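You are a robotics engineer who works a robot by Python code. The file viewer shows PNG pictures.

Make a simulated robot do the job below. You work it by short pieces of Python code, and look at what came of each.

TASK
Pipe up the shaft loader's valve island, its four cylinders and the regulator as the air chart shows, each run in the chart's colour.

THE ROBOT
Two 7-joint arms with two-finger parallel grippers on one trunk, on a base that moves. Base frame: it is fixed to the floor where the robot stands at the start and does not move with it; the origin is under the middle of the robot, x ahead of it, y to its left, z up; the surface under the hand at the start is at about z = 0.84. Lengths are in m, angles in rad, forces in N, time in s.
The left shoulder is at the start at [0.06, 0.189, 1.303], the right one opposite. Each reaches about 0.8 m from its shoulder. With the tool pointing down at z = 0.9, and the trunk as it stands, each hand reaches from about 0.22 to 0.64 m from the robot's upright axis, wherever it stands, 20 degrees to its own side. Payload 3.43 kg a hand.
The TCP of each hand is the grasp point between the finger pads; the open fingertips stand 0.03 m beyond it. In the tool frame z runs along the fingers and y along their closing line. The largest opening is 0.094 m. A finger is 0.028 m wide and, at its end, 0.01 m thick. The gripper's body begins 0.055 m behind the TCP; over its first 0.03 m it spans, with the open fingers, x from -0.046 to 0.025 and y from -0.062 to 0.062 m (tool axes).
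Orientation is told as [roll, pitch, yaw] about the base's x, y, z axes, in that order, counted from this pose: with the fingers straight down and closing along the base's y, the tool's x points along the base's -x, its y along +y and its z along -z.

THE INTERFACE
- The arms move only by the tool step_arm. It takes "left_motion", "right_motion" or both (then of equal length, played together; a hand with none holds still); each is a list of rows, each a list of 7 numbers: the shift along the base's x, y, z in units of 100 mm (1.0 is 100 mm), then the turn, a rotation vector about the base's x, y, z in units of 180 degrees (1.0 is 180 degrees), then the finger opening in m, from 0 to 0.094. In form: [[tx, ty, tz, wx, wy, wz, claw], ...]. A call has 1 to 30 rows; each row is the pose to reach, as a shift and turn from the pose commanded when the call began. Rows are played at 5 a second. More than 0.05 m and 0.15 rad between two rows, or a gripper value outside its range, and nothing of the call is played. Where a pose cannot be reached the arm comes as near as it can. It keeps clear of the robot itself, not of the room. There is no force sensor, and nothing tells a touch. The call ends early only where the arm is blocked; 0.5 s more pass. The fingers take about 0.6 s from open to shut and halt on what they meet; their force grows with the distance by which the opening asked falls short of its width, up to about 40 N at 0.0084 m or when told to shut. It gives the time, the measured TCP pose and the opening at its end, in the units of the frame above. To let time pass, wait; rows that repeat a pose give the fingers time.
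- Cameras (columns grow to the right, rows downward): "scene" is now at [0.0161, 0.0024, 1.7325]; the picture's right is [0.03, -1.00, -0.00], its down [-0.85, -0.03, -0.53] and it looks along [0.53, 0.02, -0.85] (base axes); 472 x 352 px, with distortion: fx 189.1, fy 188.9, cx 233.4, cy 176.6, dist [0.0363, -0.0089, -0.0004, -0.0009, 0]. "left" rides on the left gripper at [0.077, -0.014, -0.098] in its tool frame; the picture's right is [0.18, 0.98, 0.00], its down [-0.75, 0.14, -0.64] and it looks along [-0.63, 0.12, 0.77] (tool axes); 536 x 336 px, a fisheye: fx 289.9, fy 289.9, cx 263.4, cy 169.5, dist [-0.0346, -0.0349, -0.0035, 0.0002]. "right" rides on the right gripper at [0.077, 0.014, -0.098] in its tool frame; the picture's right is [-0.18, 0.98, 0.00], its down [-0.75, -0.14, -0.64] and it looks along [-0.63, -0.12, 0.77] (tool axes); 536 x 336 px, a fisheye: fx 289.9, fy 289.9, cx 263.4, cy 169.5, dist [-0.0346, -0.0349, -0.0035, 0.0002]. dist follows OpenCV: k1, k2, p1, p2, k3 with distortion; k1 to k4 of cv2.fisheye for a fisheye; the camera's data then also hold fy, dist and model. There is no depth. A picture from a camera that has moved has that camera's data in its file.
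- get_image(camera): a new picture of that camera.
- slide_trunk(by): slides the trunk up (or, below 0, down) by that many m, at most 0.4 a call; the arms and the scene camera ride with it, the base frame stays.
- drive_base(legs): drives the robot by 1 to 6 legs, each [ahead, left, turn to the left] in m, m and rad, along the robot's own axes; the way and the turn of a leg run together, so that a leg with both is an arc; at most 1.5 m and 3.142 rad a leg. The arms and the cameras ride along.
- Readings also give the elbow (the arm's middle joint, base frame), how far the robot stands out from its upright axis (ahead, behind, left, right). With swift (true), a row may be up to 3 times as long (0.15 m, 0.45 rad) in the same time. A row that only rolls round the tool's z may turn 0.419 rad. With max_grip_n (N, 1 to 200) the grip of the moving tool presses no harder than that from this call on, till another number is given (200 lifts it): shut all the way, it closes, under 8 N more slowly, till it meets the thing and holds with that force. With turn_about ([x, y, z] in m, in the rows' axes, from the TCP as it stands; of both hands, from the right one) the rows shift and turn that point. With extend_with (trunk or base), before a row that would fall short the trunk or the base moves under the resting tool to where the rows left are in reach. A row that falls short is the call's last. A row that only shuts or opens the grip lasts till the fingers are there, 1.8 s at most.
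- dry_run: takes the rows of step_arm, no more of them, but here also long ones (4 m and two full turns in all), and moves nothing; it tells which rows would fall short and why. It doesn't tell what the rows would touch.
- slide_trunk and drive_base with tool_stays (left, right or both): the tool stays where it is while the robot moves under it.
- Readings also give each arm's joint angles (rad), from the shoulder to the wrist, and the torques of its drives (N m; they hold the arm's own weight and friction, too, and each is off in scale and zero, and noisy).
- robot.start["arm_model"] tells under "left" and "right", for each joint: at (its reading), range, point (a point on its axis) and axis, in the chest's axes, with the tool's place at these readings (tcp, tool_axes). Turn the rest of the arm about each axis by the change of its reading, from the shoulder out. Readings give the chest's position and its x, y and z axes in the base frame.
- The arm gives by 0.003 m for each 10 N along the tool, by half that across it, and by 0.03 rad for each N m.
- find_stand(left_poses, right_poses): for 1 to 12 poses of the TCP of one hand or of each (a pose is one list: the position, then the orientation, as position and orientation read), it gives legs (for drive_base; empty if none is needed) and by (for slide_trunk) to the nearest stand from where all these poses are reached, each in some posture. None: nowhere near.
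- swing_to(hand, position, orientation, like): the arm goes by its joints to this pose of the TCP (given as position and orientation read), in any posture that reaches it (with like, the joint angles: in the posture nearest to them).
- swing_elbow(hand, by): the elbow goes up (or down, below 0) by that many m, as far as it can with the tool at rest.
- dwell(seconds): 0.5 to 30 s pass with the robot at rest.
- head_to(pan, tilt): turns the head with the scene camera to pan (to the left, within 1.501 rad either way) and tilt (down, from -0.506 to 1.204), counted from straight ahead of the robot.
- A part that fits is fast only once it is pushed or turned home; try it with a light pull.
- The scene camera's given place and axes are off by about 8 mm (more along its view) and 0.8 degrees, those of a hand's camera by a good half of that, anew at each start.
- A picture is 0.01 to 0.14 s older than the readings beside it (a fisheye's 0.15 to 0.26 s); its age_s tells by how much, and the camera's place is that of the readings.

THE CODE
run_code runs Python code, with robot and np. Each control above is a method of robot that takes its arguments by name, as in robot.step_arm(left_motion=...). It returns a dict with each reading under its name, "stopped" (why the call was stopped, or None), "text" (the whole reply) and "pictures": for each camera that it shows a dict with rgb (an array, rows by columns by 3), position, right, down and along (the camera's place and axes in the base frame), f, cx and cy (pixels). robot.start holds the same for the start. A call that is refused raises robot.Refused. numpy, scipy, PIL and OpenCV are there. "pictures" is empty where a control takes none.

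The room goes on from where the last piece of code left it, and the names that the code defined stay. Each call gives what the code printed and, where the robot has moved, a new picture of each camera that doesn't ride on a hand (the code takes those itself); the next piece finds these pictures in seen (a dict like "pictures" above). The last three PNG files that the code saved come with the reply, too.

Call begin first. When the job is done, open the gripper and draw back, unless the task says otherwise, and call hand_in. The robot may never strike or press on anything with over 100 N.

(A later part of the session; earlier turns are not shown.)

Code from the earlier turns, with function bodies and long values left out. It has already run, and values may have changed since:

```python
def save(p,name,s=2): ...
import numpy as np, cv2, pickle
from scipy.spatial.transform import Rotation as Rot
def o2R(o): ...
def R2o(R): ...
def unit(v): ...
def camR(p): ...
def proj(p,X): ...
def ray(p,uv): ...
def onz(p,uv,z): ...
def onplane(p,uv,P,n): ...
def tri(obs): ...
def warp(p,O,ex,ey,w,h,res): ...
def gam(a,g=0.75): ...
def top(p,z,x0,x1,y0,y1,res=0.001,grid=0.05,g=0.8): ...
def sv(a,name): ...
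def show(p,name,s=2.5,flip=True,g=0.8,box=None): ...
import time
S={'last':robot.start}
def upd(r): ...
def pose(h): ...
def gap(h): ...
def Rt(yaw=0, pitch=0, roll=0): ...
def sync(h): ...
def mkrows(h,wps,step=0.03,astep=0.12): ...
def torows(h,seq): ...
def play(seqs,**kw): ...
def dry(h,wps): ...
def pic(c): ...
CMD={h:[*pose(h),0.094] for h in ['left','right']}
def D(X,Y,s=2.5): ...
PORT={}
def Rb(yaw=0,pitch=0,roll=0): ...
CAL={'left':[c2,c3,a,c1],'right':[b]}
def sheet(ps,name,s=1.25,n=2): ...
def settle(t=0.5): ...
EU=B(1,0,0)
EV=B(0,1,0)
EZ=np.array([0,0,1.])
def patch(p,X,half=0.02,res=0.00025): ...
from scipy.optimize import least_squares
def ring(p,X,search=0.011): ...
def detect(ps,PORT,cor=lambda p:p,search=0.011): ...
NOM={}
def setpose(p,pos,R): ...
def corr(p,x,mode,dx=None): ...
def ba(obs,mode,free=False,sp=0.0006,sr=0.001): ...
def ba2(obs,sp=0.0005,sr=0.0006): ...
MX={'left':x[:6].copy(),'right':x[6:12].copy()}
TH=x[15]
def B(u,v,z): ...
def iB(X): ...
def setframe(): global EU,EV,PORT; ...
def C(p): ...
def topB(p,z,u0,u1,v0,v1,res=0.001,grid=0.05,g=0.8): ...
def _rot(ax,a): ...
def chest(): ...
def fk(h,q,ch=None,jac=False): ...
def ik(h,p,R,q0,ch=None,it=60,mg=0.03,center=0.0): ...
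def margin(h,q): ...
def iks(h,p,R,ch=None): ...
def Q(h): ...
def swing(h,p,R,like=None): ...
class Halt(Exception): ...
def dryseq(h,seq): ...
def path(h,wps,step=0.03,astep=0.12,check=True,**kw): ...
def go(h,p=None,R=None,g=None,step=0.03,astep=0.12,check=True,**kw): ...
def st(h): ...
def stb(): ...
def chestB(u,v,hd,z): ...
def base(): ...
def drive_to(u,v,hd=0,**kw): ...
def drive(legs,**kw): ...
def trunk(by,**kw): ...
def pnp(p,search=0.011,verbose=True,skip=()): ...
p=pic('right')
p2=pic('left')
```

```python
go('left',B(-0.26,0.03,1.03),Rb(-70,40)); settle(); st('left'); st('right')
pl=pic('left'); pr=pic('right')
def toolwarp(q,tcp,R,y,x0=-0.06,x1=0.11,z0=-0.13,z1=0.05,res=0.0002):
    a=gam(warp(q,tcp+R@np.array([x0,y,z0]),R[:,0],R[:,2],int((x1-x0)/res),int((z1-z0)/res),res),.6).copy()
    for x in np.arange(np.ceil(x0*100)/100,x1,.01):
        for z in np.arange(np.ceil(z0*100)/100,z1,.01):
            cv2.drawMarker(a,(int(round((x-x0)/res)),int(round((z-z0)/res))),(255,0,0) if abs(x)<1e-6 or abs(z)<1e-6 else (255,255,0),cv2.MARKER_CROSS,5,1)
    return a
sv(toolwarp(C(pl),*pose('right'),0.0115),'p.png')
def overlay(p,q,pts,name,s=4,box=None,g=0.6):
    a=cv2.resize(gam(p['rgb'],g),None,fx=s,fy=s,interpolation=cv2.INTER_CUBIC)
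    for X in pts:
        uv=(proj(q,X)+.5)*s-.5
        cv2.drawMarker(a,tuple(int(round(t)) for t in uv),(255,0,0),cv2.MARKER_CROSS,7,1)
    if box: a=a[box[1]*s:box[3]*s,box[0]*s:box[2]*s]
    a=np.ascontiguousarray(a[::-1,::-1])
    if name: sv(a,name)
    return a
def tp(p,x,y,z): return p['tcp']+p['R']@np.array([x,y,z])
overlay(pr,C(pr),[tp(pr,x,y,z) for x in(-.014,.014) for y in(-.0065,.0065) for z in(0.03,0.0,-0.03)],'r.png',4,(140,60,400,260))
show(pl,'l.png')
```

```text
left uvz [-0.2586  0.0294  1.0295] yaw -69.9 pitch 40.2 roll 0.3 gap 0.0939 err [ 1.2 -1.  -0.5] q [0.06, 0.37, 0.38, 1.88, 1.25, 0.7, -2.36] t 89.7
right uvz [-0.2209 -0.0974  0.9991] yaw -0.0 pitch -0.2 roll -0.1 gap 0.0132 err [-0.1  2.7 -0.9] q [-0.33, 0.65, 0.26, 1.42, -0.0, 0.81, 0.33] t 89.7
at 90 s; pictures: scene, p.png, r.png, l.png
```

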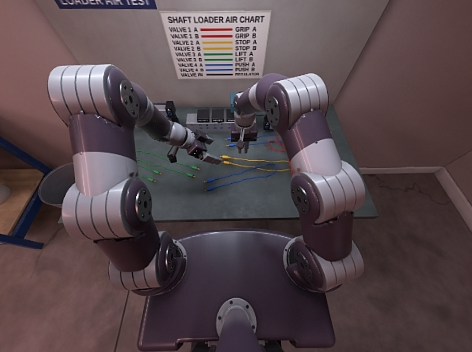

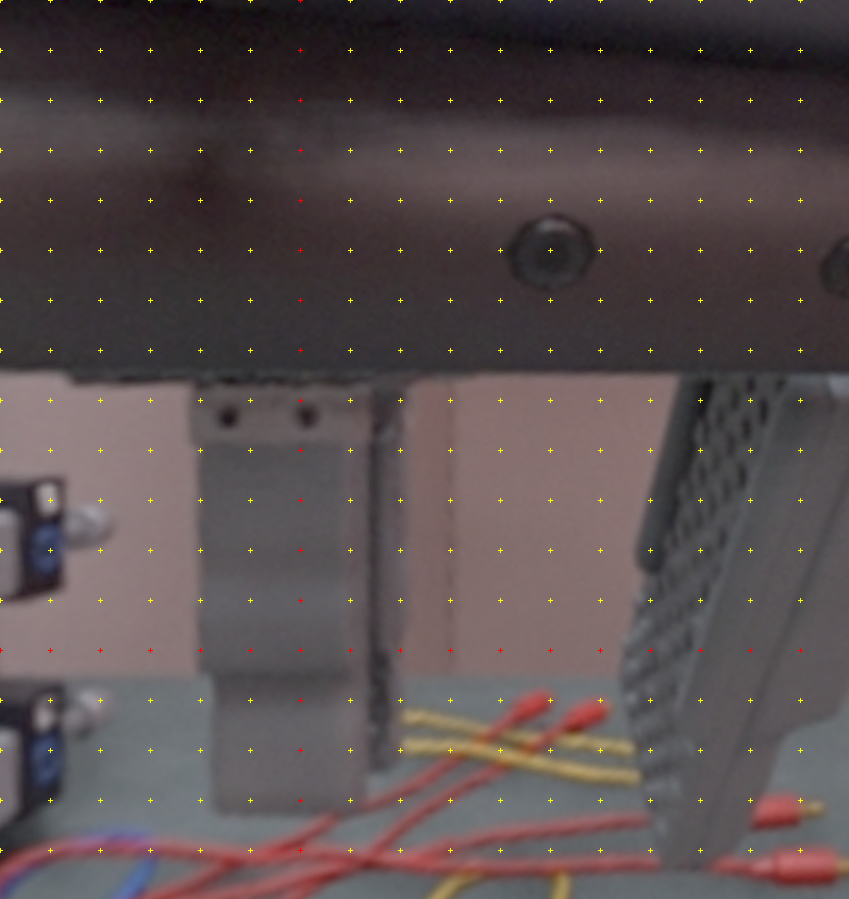

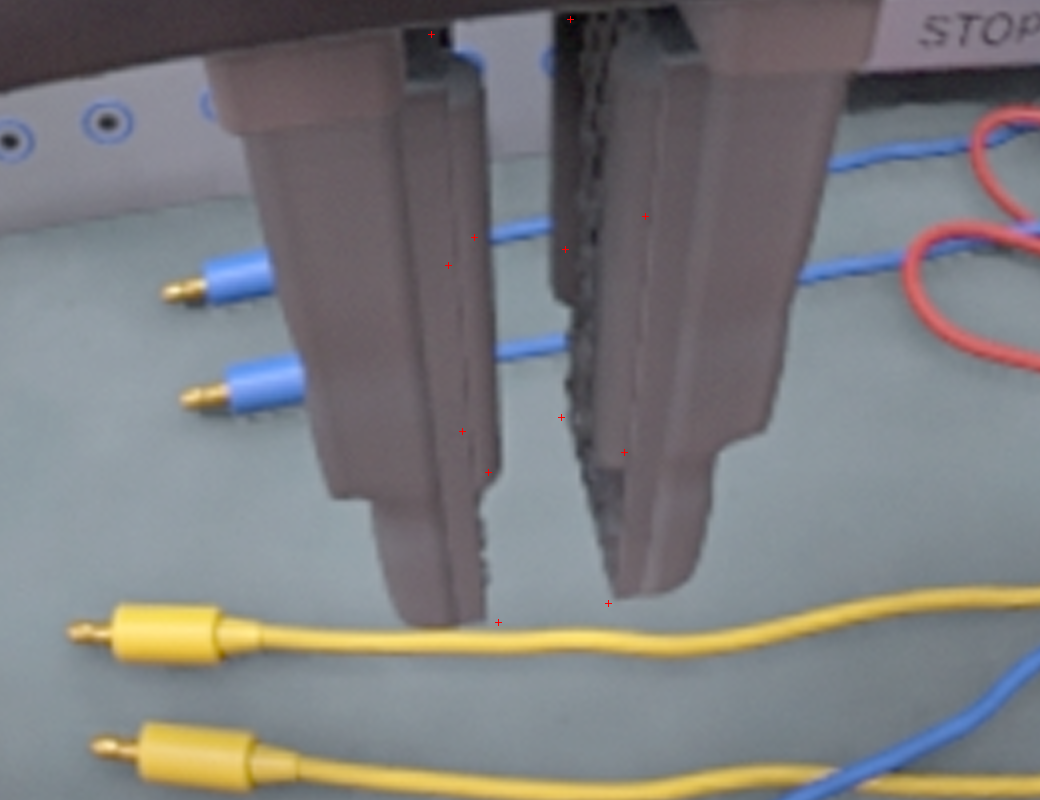

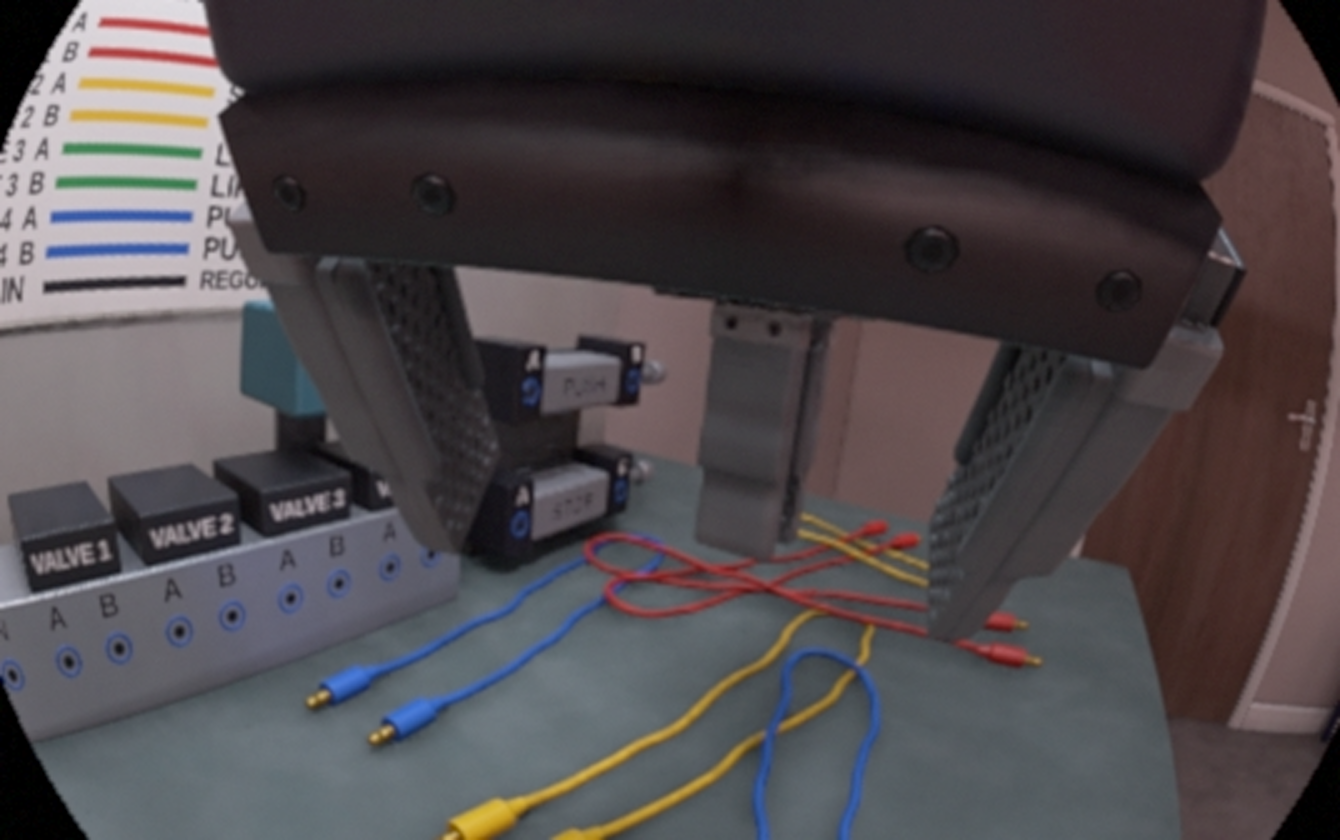

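```python
lib4=r'''
from scipy.spatial import ConvexHull
ZT=0.839; PL=dict(rb=0.0065,lb=0.026,rt=0.0023,lt=0.014,rr=0.004,lr=0.010)
def mount(h):
    t,Rc=NOM[h]; x=MX[h]; return t+Rc@x[:3],Rc@Rot.from_rotvec(x[3:]).as_matrix()
def toolof(q):
    t,Rm=mount(q['cam']); R=camR(q)@Rm.T; return q['position']-R@t,R
def cam_in_tool(p):
    t,Rm=mount(p['cam']); return setpose(p,t,Rm)
def cmap(rgb,col):
    a=rgb.astype(np.float32); R,G,Bl=a[...,0],a[...,1],a[...,2]; s=(R+G+Bl)/3+25
    if col=='yellow': return (np.minimum(R,G*1.25)-Bl)/s
    if col=='brass': return (np.minimum(R,G*1.35)-Bl)/s
    if col=='red': return (R-np.maximum(G*1.0,Bl))/s
    if col=='green': return (G-(R+Bl)/2)/s
    if col=='blue': return (Bl-R*0.6-G*0.4)/s
    if col=='black': return -np.log(s)
_an=np.linspace(0,2*np.pi,20,endpoint=False)
def rings3(Sh,d,prof):
    e1=unit(np.cross(d,[0.13,0.21,1.0])); e2=np.cross(d,e1)
    return np.concatenate([Sh+d*s+r*(np.cos(_an)[:,None]*e1+np.sin(_an)[:,None]*e2) for s,r in prof])
def parts(Sh,d,PLx=None):
    L=PLx or PL
    return dict(body=rings3(Sh,d,[(0,L['rb']-.0005),(-.0005,L['rb']),(-L['lb']+.0005,L['rb']),(-L['lb'],L['rb']-.0005)]),
      relief=rings3(Sh,d,[(-L['lb'],L['rr']),(-L['lb']-L['lr'],L['rr']*.78)]),
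      tip=rings3(Sh,d,[(0,L['rt']),(L['lt']-.003,L['rt']),(L['lt'],L['rt']*.5)]),
      tube=rings3(Sh,d,[(-L['lb']-L['lr'],.0022),(-L['lb']-L['lr']-.012,.0022)]))
def sdist(q,X,pix):
    uv=proj(q,X); eq=ConvexHull(uv).equations
    return (pix@eq[:,:2].T+eq[:,2]).max(1)
def sig(d,w=0.6): return 1/(1+np.exp(np.clip(d/w,-30,30)))
def dirv(yaw,el=0): return np.array([np.cos(TH+yaw)*np.cos(el),np.sin(TH+yaw)*np.cos(el),np.sin(el)])
def plugres(q,col,Sh,d,PLx=None,pad=7):
    P0=parts(Sh,d,PLx); uv=proj(q,np.vstack([P0['body'],P0['tip'],P0['relief']]))
    x0,y0=np.maximum(np.floor(uv.min(0)-pad),0).astype(int); x1,y1=np.minimum(np.ceil(uv.max(0)+pad),[535,335]).astype(int)
    yy,xx=np.mgrid[y0:y1+1,x0:x1+1]; pix=np.stack([xx.ravel(),yy.ravel()],1).astype(float)
    ds={k:sdist(q,P0[k],pix) for k in P0}
    keep=np.minimum(np.minimum(ds['body'],ds['tip']),ds['relief']+pad-1)<pad
    pix=pix[keep]; rgb=q['rgb'][pix[:,1].astype(int),pix[:,0].astype(int)]
    ds={k:v[keep] for k,v in ds.items()}
    def norm(c,ins):
        out=np.minimum.reduce(list(ds.values()))>pad*.55
        lo=np.median(c[out]); hi=np.percentile(c[ins],80); return np.clip((c-lo)/max((hi-lo)*.85,1e-3),0,1)
    m=norm(cmap(rgb,col),ds['body']<0)
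    mb=None
    if col not in('yellow',):
        cb=cmap(rgb,'brass'); mb=np.clip((cb-np.median(cb[np.minimum.reduce(list(ds.values()))>pad*.55])-0.05)/0.45,0,1)
        if col in('red',): m=np.maximum(m,mb); mb=None
    def f(Sh,d,PLx=None):
        Pp=parts(Sh,d,PLx); D={k:sdist(q,Pp[k],pix) for k in Pp}
        db=np.minimum(np.minimum(D['body'],D['relief']),D['tube'])
        if mb is None: return sig(np.minimum(db,D['tip']))-m
        return np.r_[(sig(db)-m)*(1-sig(np.maximum(D['tip']-1,-db))),sig(np.maximum(D['tip'],-db))-mb]
    return f
def fitplug(qs,col,u,v,yaw,z=None,freez=False,verbose=True):
    # u,v: the shoulder's place; yaw in degrees in the bench frame
    if not isinstance(qs,list): qs=[qs]
    x=np.array([u,v,np.radians(yaw),ZT+PL['rb'] if z is None else z,0.]); z0=x[3]
    for pad in (14,9,6,6):
        fs=[plugres(q,col,B(x[0],x[1],x[3]),dirv(x[2],x[4]),pad=pad) for q in qs]
        def g(x): return np.concatenate([f(B(x[0],x[1],x[3]),dirv(x[2],x[4])) for f in fs]+[[(x[3]-z0)/(0.01 if freez else 1e-5),x[4]/(0.1 if freez else 1e-4)]])
        s=least_squares(g,x,x_scale=[.001,.001,.03,.001,.03],diff_step=None,max_nfev=25); x=s.x
    rms=np.sqrt((s.fun**2).mean())
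    if verbose: print(col,'plug u %.4f v %.4f yaw %.1f z %.4f el %.1f rms %.3f'%(x[0],x[1],np.degrees(x[2]),x[3],np.degrees(x[4]),rms))
    return dict(col=col,u=x[0],v=x[1],yaw=np.degrees(x[2]),z=x[3],el=np.degrees(x[4]),rms=rms,Sh=B(x[0],x[1],x[3]),d=dirv(x[2],x[4]))
def drawplug(q,Sh,d,s=7,hw=45,hh=45,extra=(),g=0.7,center=None,outline=True):
    c=proj(q,Sh-d*0.008) if center is None else center
    M=np.array([[-s,0,s*(c[0]+hw)],[0,-s,s*(c[1]+hh)]],float)
    a=cv2.warpAffine(gam(q['rgb'],g),M,(2*hw*s,2*hh*s),flags=cv2.INTER_CUBIC)
    if outline:
      for k,X in parts(Sh,d).items():
        if k=='tube': continue
        uv=proj(q,X)@M[:,:2].T+M[:,2]; hl=ConvexHull(uv).vertices
        cv2.polylines(a,[np.round(uv[hl]*16).astype(np.int32)],True,(255,0,255),1,cv2.LINE_AA,4)
    for X in extra:
        uv=proj(q,X)@M[:,:2].T+M[:,2]; cv2.drawMarker(a,tuple(int(round(t)) for t in uv),(0,255,255),cv2.MARKER_CROSS,9,1)
    return a
'''
open('lib4.py','w').write(lib4); exec(lib4)
qr=pnp(pr)[0]; ql=pnp(pl)[0]; q6=pnp(CAL['left'][6])[0]; q7=pnp(CAL['left'][7])[0]; qr3=pnp(CAL['right'][3])[0]
t0=time.time()
y1=fitplug(qr,'yellow',-0.162,-0.008,85); y2=fitplug(qr,'yellow',-0.195,-0.014,80)
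b1=fitplug([q6,q7,ql,qr3],'blue',-0.045,-0.029,92,freez=True); b2=fitplug([q7,ql,qr3],'blue',-0.088,-0.036,92,freez=True)
print(time.time()-t0)
sv(np.vstack([np.hstack([drawplug(qr,y1['Sh'],y1['d'],hh=25),drawplug(qr,y2['Sh'],y2['d'],hh=25)]),np.hstack([drawplug(q6,b1['Sh'],b1['d'],hh=25),drawplug(ql,b1['Sh'],b1['d'],hh=25)]),np.hstack([drawplug(qr3,b2['Sh'],b2['d'],hh=25),drawplug(q7,b2['Sh'],b2['d'],hh=25)])]),'p.png')
```

```text
pnp ['1A', '1B', '2A', '2B'] res 0.06 d uvz mm [ 0.5  0.3 -0.4] rot mrad [-0.1  0.  -0. ]
pnp ['1A', '1B', '2A', '2B', '3A', '3B'] res 0.14 d uvz mm [-0.7  0.1  0.3] rot mrad [-1.2  0.   0.2]
pnp ['IN', '1A', '1B', '2A', '2B', '3A', '3B', '4A', '4B', 'SA', 'SB', 'PB'] res 0.13 d uvz mm [ 0.1 -0.2  0. ] rot mrad [-0.   0.2  0.2]
pnp ['1B', '2A', '2B', '3A', '3B', '4A', '4B', 'SA', 'PA'] res 0.11 d uvz mm [-0.1  0.2  0.1] rot mrad [ 0.4 -0.6  0.6]
pnp ['2A', '3A', '3B', '4A', '4B', 'SA', 'SB', 'PA', 'PB'] res 0.08 d uvz mm [-0.2  0.1 -0.3] rot mrad [0.1 0.3 0.6]
yellow plug u -0.1603 v -0.0061 yaw 81.8 z 0.8455 el -0.0 rms 0.150
yellow plug u -0.1923 v -0.0121 yaw 77.7 z 0.8455 el -0.0 rms 0.149
blue plug u -0.0473 v -0.0299 yaw 95.6 z 0.8475 el 0.7 rms 0.122
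blue plug u -0.0896 v -0.0367 yaw 94.1 z 0.8474 el 1.0 rms 0.121
8.360926389694214
at 90 s; pictures: p.png
```

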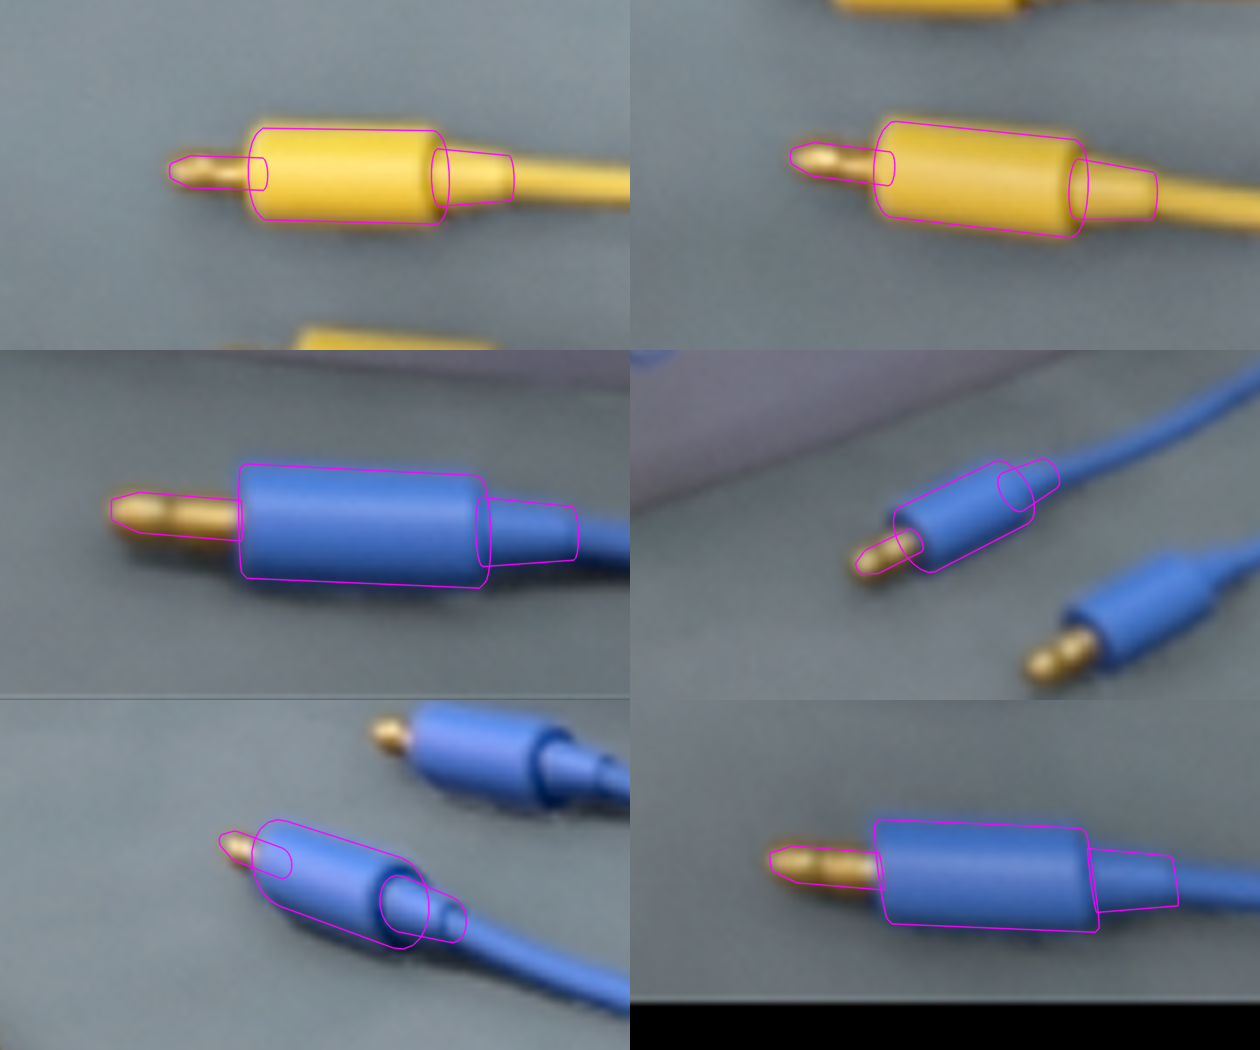

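```python
for rb in (0.007,0.0074):
    PL.update(rb=rb,rt=0.0026,lb=0.0265,rr=0.0043)
    b1=fitplug([q6,q7,ql,qr3,qr],'blue',-0.045,-0.029,92,freez=True); b2=fitplug([q7,ql,qr3],'blue',-0.088,-0.036,92,freez=True)
PL.update(rb=0.007)
ims=[]
for q in (q6,q7,qr3):
    a=gam(warp(q,B(0,-0.06,0.89),-EV,-EZ,1200,300,0.0002),.7).copy()
    for z in np.arange(0.835,0.89,0.005): cv2.line(a,(0,int(round((0.89-z)/.0002))),(1200,int(round((0.89-z)/.0002))),(255,0,0) if abs(z-.84)<1e-4 else (255,255,0),1) if z<0.846 else None
    ims.append(a)
sv(np.vstack(ims),'p.png')
```

```text
blue plug u -0.0469 v -0.0296 yaw 95.6 z 0.8471 el 0.7 rms 0.136
blue plug u -0.0894 v -0.0365 yaw 94.0 z 0.8470 el 0.9 rms 0.101
blue plug u -0.0466 v -0.0295 yaw 95.7 z 0.8469 el 0.6 rms 0.136
blue plug u -0.0892 v -0.0365 yaw 93.9 z 0.8469 el 0.8 rms 0.104
at 90 s; pictures: p.png
```

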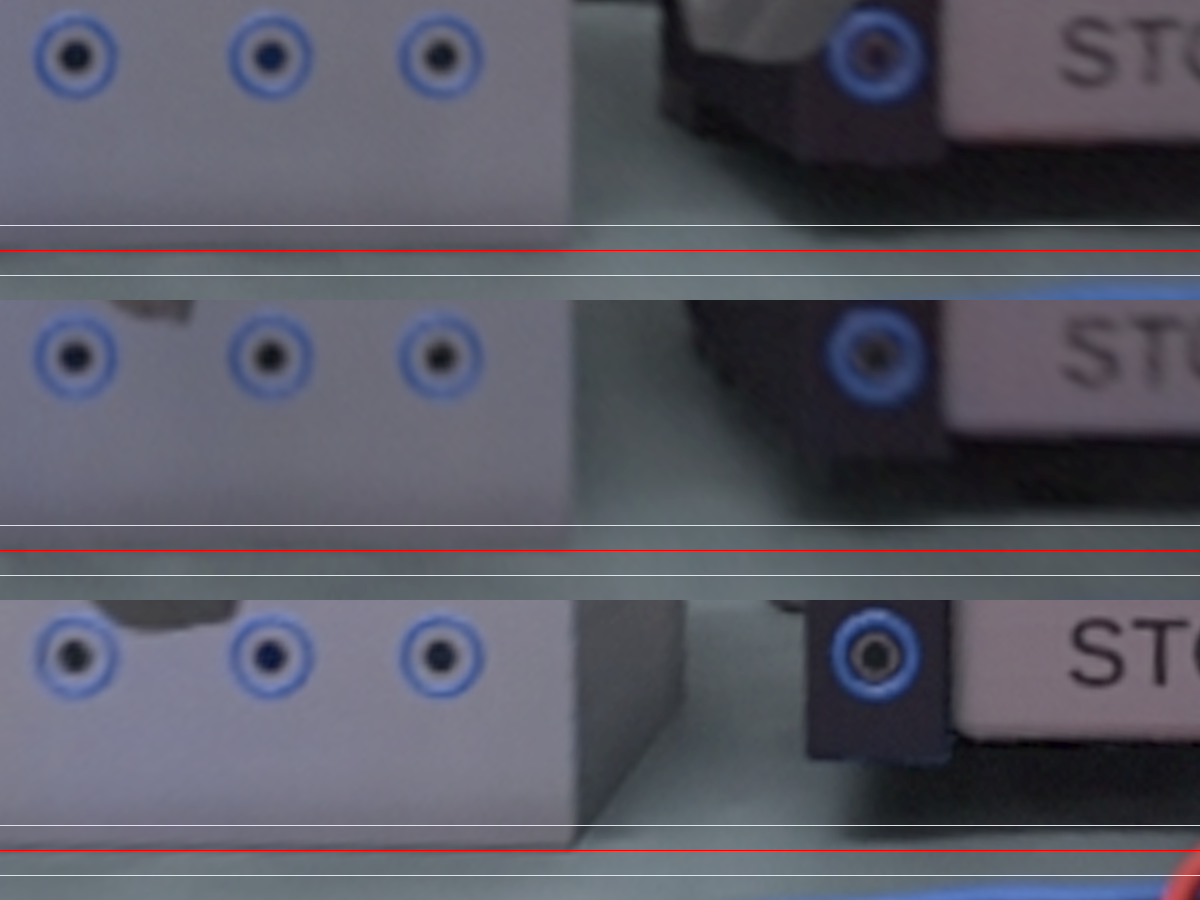

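```python
ZT=0.840
lib5=r'''
KT=np.array([0.014,0,0.03])
def grasp_pose(pl,pitch=25,a=None,clear=0.0008,roll=0):
    if a is None: a=0.028*np.cos(np.radians(pitch))+0.0022
    R=Rb(pl['yaw'],pitch); d=dirv(np.radians(pl['yaw']))
    K=pl['Sh']-d*a; K[2]=ZT+clear+(pl['z']-ZT-PL['rb'])*0
    return K-R@KT,R
def look(h,verbose=False,skip=()):
    p=pic(h); q,x,ob=pnp(p,search=0.004,verbose=verbose,skip=skip); q['nring']=len(ob); q['raw']=p
    q['T'],q['TR']=toolof(q); return q
def uvz(d): return np.array([d@EU,d@EV,d[2]])
def fine(h,p,R,tol=0.0007,n=4,rtol=0.008,verbose=True,gain=0.9,q=None):
    for i in range(n+1):
        if q is None: q=look(h)
        e=p-q['T']; er=Rot.from_matrix(R@q['TR'].T).as_rotvec()
        if verbose: print(' fine',i,'err mm',np.round(uvz(e)*1000,1),'mrad',np.round(uvz(er)*1000,0),'rings',q['nring'])
        if (np.abs(e).max()<tol and np.linalg.norm(er)<rtol) or i==n: break
        if np.linalg.norm(e)>0.015: raise Halt('fine: too far')
        go(h,CMD[h][0]+e*gain,Rot.from_rotvec(er*gain).as_matrix()@CMD[h][1],check=False); settle(); q=None
    return q
def shift(h,d,step=0.02,g=None,check=False,**kw): return go(h,CMD[h][0]+np.asarray(d),None,g,step=step,check=check,**kw)
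def grip(h,g,n=3,**kw):
    r=play({h:[(CMD[h][0],CMD[h][1],g)]*n},**kw); return gap(h)
def reach(h,poses,bu,bv,hd,cz,q0=None):
    q=np.array([0,0.7,0.4,1.3,0,0.5,0]) if q0 is None else q0; out=[]
    for p,R in poses:
        q=ik(h,p,R,q,chestB(bu,bv,hd,cz),center=0.02)
        if q is None: return None
        out.append(q)
    return out
def ins_pose(k,back=0.0,pitch=25):
    R=Rb(0,pitch); a=0.028*np.cos(np.radians(pitch))+0.0022
    return PORT[k]-EU*(a+back)-EZ*0.0062-R@KT,R
'''
open('lib5.py','w').write(lib5); exec(lib5)
y1=fitplug(qr,'yellow',-0.162,-0.008,85)
gp=grasp_pose(y1)
for cz in (1.17,1.22,1.27,1.32):
  for bv in (-0.05,0.1):
    a=reach('right',[gp,(gp[0]+EZ*0.08,gp[1])],-0.72,bv,0,cz,np.array([0,0.7,0.4,1.3,1,0.5,-2])); b_=reach('right',[ins_pose('SA',0.05),ins_pose('SA')],-0.72,bv,0,cz)
    print(cz,bv,None if a is None else np.round(a,2).tolist(),None if b_ is None else np.round(b_,2).tolist())
```

```text
yellow plug u -0.1610 v -0.0064 yaw 81.7 z 0.8470 el -0.0 rms 0.087
1.17 -0.05 [[-0.24, 1.07, 0.29, 1.11, 0.72, 0.64, -1.76], [-0.24, 0.9, 0.23, 1.23, 0.64, 0.72, -1.66]] [[-0.01, 0.94, 0.38, 1.09, -0.01, 0.29, 0.02], [-0.01, 1.18, 0.2, 0.82, -0.01, 0.49, 0.01]]
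1.17 0.1 [[0.06, 1.03, 0.28, 1.21, 0.7, 0.71, -2.05], [0.06, 0.9, 0.15, 1.36, 0.63, 0.8, -1.95]] [[0.29, 1.03, 0.32, 0.99, 0.31, 0.4, -0.54], [0.26, 1.32, 0.09, 0.7, 0.19, 0.62, -0.39]]
1.22 -0.05 [[-0.24, 1.2, 0.29, 1.01, 0.76, 0.61, -1.81], [-0.24, 1.0, 0.27, 1.16, 0.69, 0.66, -1.73]] [[-0.01, 1.07, 0.38, 1.02, -0.01, 0.24, 0.02], [-0.01, 1.33, 0.18, 0.75, -0.01, 0.46, 0.01]]
1.22 0.1 [[0.06, 1.16, 0.3, 1.1, 0.73, 0.68, -2.09], [0.06, 0.98, 0.24, 1.27, 0.68, 0.74, -2.02]] [[0.29, 1.16, 0.31, 0.91, 0.35, 0.36, -0.59], [0.26, 1.49, 0.04, 0.6, 0.19, 0.6, -0.4]]
1.27 -0.05 [[-0.24, 1.37, 0.25, 0.9, 0.78, 0.59, -1.83], [-0.24, 1.12, 0.29, 1.08, 0.74, 0.62, -1.79]] [[-0.01, 1.23, 0.35, 0.92, -0.02, 0.2, 0.02], [-0.01, 1.52, 0.1, 0.63, -0.01, 0.45, 0.01]]
1.27 0.1 [[0.06, 1.32, 0.28, 0.98, 0.75, 0.67, -2.11], [0.06, 1.09, 0.28, 1.18, 0.72, 0.7, -2.07]] [[0.29, 1.33, 0.27, 0.82, 0.38, 0.33, -0.62], [0.26, 1.83, -0.17, 0.37, 0.17, 0.7, -0.37]]
1.32 -0.05 [[-0.24, 1.59, 0.16, 0.75, 0.76, 0.61, -1.81], [-0.24, 1.27, 0.28, 0.97, 0.77, 0.6, -1.82]] [[-0.01, 1.41, 0.29, 0.8, -0.02, 0.2, 0.02], [-0.01, 1.88, -0.13, 0.39, -0.01, 0.56, 0.01]]
1.32 0.1 [[0.06, 1.52, 0.21, 0.84, 0.74, 0.67, -2.1], [0.06, 1.23, 0.28, 1.07, 0.74, 0.67, -2.11]] None
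at 90 s; pictures: none, as the robot has not moved
```

```python
go('left',B(-0.28,0.26,1.03),Rb(0,0))
gp=grasp_pose(y1)
path('right',[(gp[0]+EZ*0.08,gp[1],0.026),(gp[0]+EZ*0.03,gp[1])]); settle(); st('right')
q=fine('right',gp[0]+EZ*0.03,gp[1],n=2)
y=fitplug(q,'yellow',y1['u'],y1['v'],y1['yaw'])
sv(drawplug(q,y['Sh'],y['d'],s=5,hw=90,hh=80),'p.png'); show(q,'r.png')
```

```text
right uvz [-0.1654 -0.0324  0.9029] yaw 81.8 pitch 25.0 roll -0.2 gap 0.0263 err [-0.   1.3 -1. ] q [-0.26, 0.93, 0.41, 1.08, 0.68, 0.66, -1.7] t 97.4
 fine 0 err mm [ 0.3 -2.   1.6] mrad [1. 4. 0.] rings 6
 fine 1 err mm [-0.7  0.2  0.5] mrad [1. 4. 1.] rings 6
yellow plug u -0.1612 v -0.0073 yaw 81.7 z 0.8470 el -0.0 rms 0.062
at 98 s; pictures: scene, p.png, r.png
```

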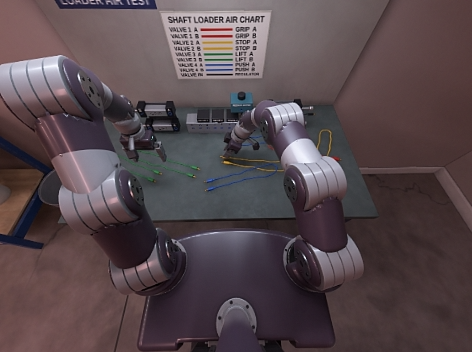

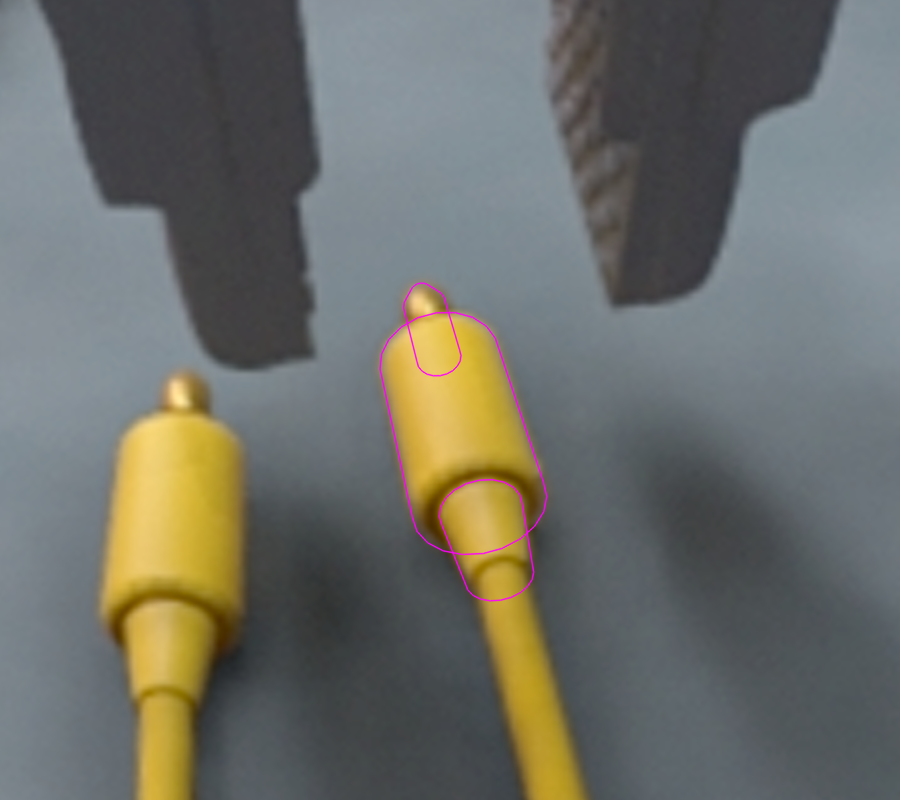

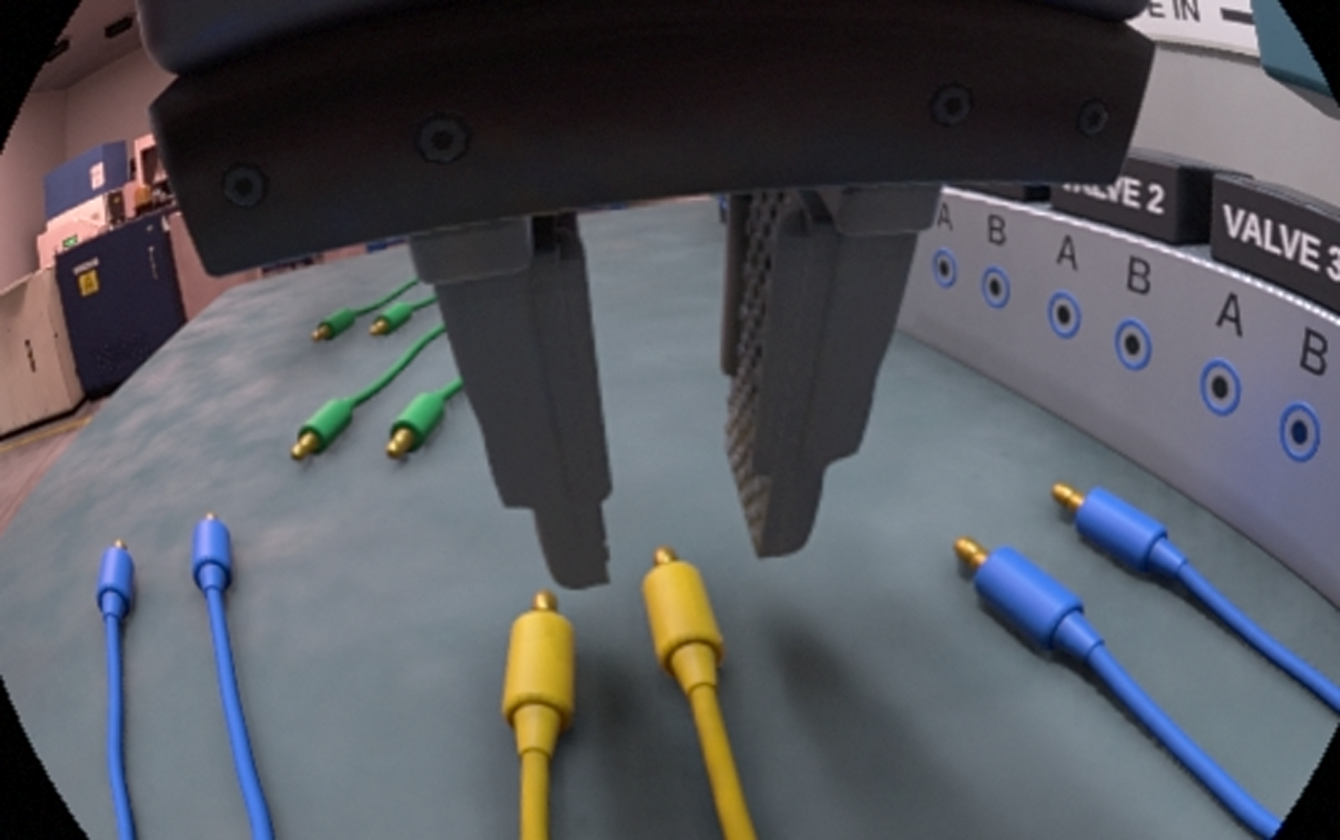

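```python
gp=grasp_pose(y)
shift('right',gp[0]+EZ*0.003-q['T'],step=0.015); settle()
q=fine('right',gp[0],gp[1],n=3,tol=0.0006)
y=fitplug(q,'yellow',y['u'],y['v'],y['yaw'])
a1=drawplug(q,y['Sh'],y['d'],s=5,hw=60,hh=70)
print('gap',grip('right',0.0,4)); settle(); q2=look('right',True); st('right')
a2=drawplug(q2,y['Sh'],y['d'],s=5,hw=60,hh=70)
sv(np.hstack([a1,a2]),'p.png')
IH=dict(Sh=q['TR'].T@(y['Sh']-q['T']),d=q['TR'].T@y['d']); print(IH)
```

```text
fine 0 err mm [-1.1 -0.3 -3.3] mrad [ 3.  0. -0.] rings 4
 fine 1 err mm [ 0.5  0.1 -0.6] mrad [2. 1. 0.] rings 4
yellow plug u -0.1613 v -0.0076 yaw 81.7 z 0.8470 el -0.0 rms 0.067
gap 0.0125
pnp ['1A', '1B', '2A', '2B', '3A'] res 0.1 d uvz mm [0.6 1.2 0. ] rot mrad [-0.4 -0.  -0. ]
right uvz [-0.1658 -0.0355  0.874 ] yaw 81.7 pitch 25.2 roll 0.1 gap 0.0125 err [ 1.   0.6 -2. ] q [-0.26, 0.99, 0.42, 1.03, 0.71, 0.64, -1.74] t 102.4
{'Sh': array([-0.01330728, -0.00031011,  0.03643849]), 'd': array([-9.07296296e-01,  1.07811447e-04,  4.20491877e-01])}
at 102 s; pictures: scene, p.png
```

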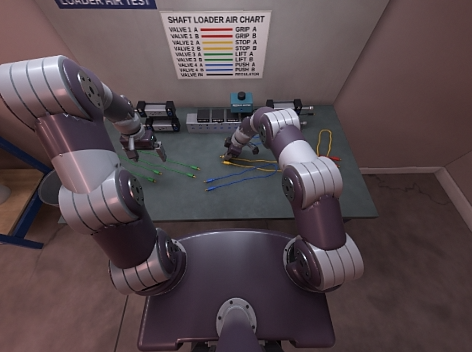

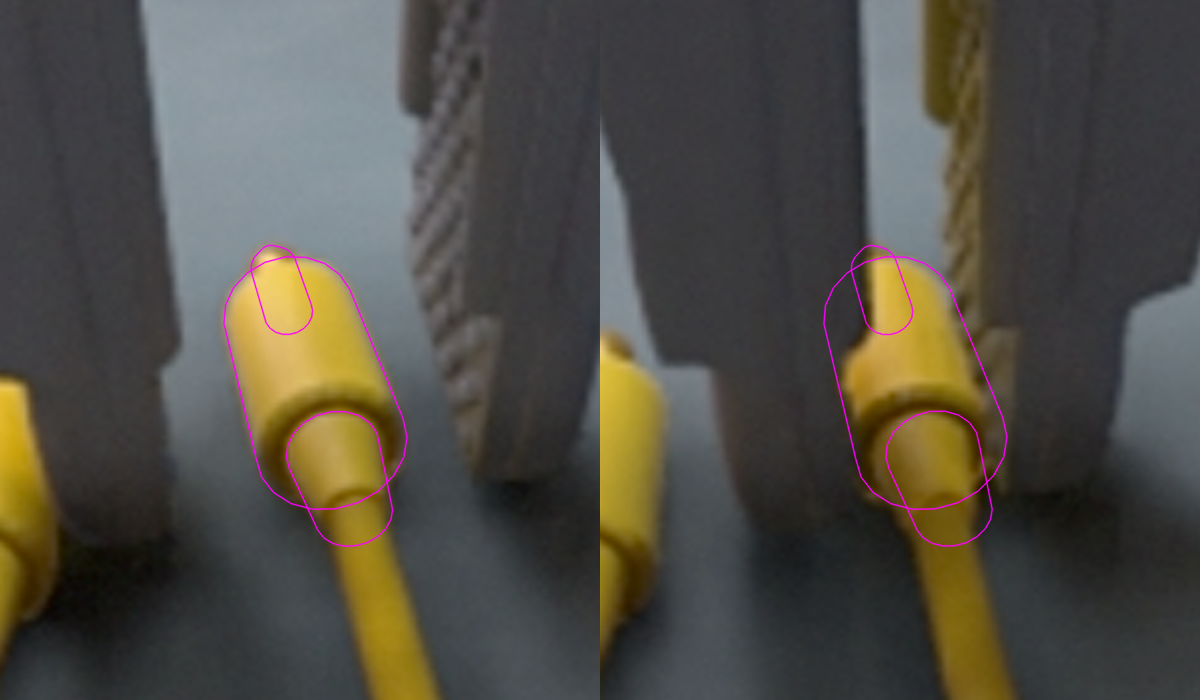

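```python
shift('right',EZ*0.05); settle(); q3=look('right')
def inhand_img(q,IH,**kw): return drawplug(q,q['T']+q['TR']@IH['Sh'],q['TR']@IH['d'],**kw)
a1=inhand_img(q3,IH,s=5,hw=60,hh=70)
go('right',B(-0.13,-0.13,0.93),Rb(0,25),step=0.02,astep=0.1); settle(); st('right'); q4=look('right',True)
a2=inhand_img(q4,IH,s=5,hw=60,hh=70)
sv(np.hstack([a1,a2]),'p.png')
go('left',B(-0.17,0.0,0.96),Rb(-60,35)); settle(); st('left'); ql=look('left',True)
show(ql,'l.png')
sv(drawplug(ql,q4['T']+q4['TR']@IH['Sh'],q4['TR']@IH['d'],s=8,hw=50,hh=40),'p2.png')
```

```text
right uvz [-0.1286 -0.1287  0.9299] yaw 0.4 pitch 25.2 roll -0.3 gap 0.0122 err [ 1.7  0.8 -0.1] q [-0.26, 0.83, 0.27, 1.44, -0.56, 0.21, 0.78] t 107.9
pnp ['1A', '1B', '2A', '2B', '3A', '3B', 'SA', 'SB', 'PB'] res 0.07 d uvz mm [-0.4  0.7  0.4] rot mrad [-0.3 -0.2 -0.1]
left uvz [-1.684e-01 -7.000e-04  9.608e-01] yaw -59.7 pitch 35.1 roll 0.2 gap 0.0939 err [ 1.4 -1.1  0.8] q [-0.07, 0.68, 0.4, 1.5, 1.25, 0.52, -2.08] t 111.5
pnp ['1A', '1B', '2A', '2B', '4A'] res 0.08 d uvz mm [-0.3  0.1 -0.2] rot mrad [-0.4  0.1  0.4]
at 112 s; pictures: scene, p.png, l.png, p2.png
```

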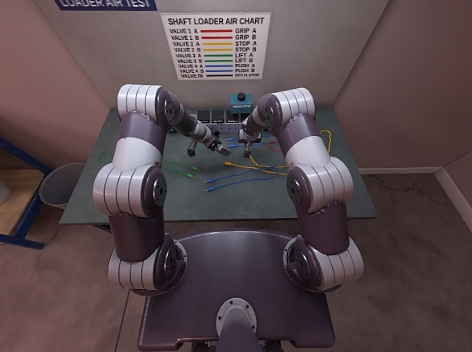

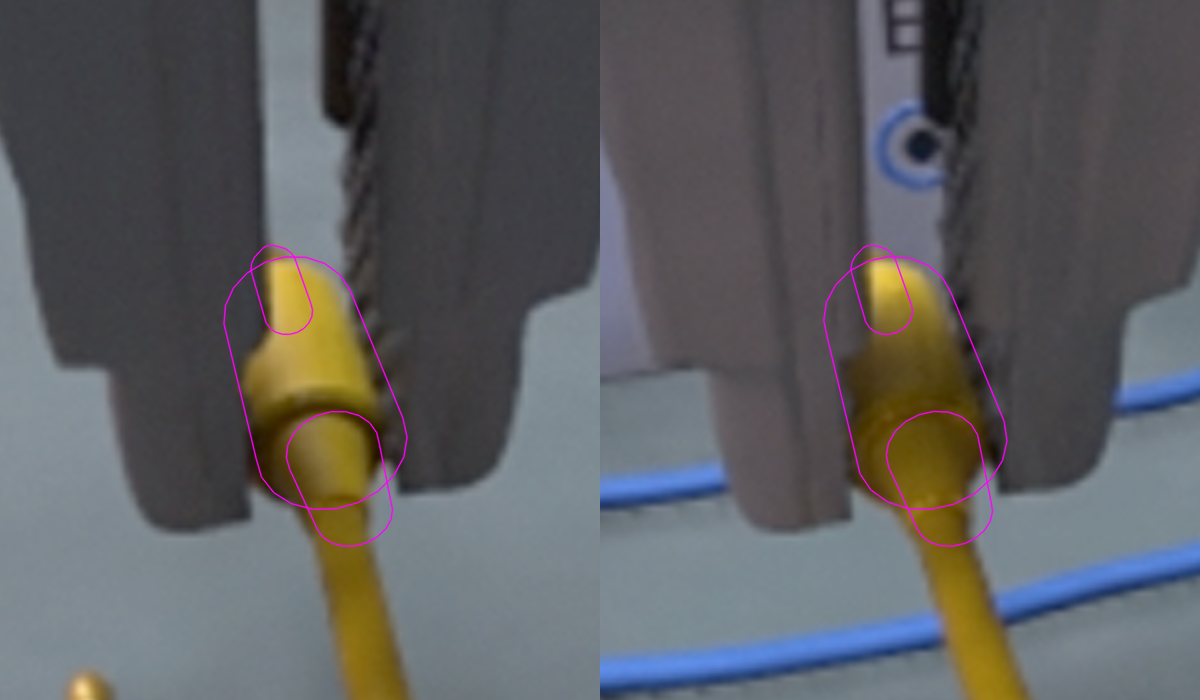

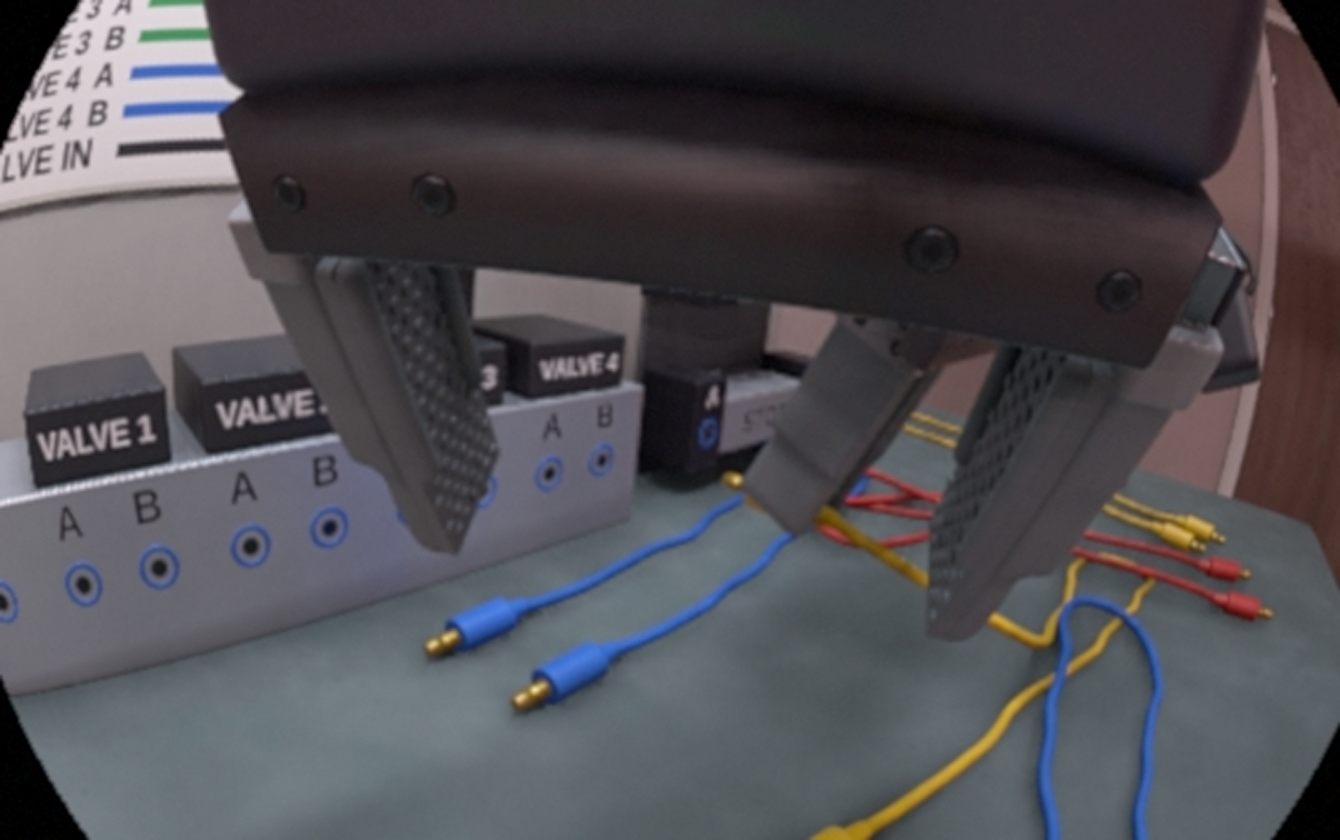

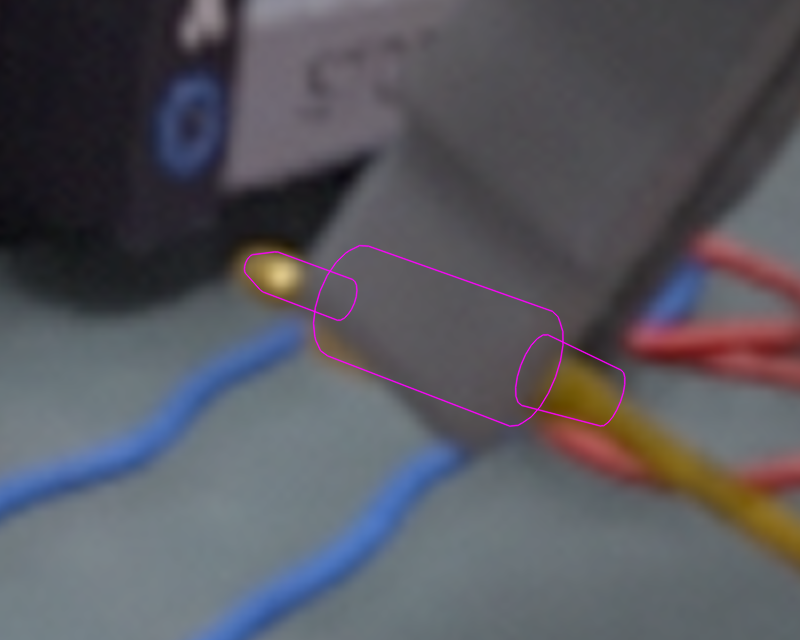

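```python
def rearview(p,IH,res=0.00005,half=0.012,s0=None,g=0.6):
    # picture of the plane across the plug's rear face, in tool coordinates
    ct=cam_in_tool(p); d=IH['d']; up=np.cross(d,[0,1,0]); up=unit(up if up[2]<0 else -up)
    c=IH['Sh']-d*(PL['lb'] if s0 is None else s0); c=np.array([c[0],0,c[2]]); n=int(2*half/res)
    a=gam(warp(ct,c+np.array([0,half,0])+up*half,[0,-1,0],-up,n,n,res),g).copy()
    for k in range(-10,11):
        for l in range(-10,11):
            if k%5==0 or l%5==0: cv2.circle(a,(int(n/2+k*.001/res),int(n/2+l*.001/res)),1,(255,0,0) if k==0 or l==0 else (0,255,255),-1)
    return a
sv(np.vstack([np.hstack([rearview(x,IH) for x in (q,q2,q3)]),np.hstack([rearview(x,IH,s0=0.0365) for x in (q,q2,q3)])]),'p.png')
```

```text
at 112 s; pictures: p.png
```

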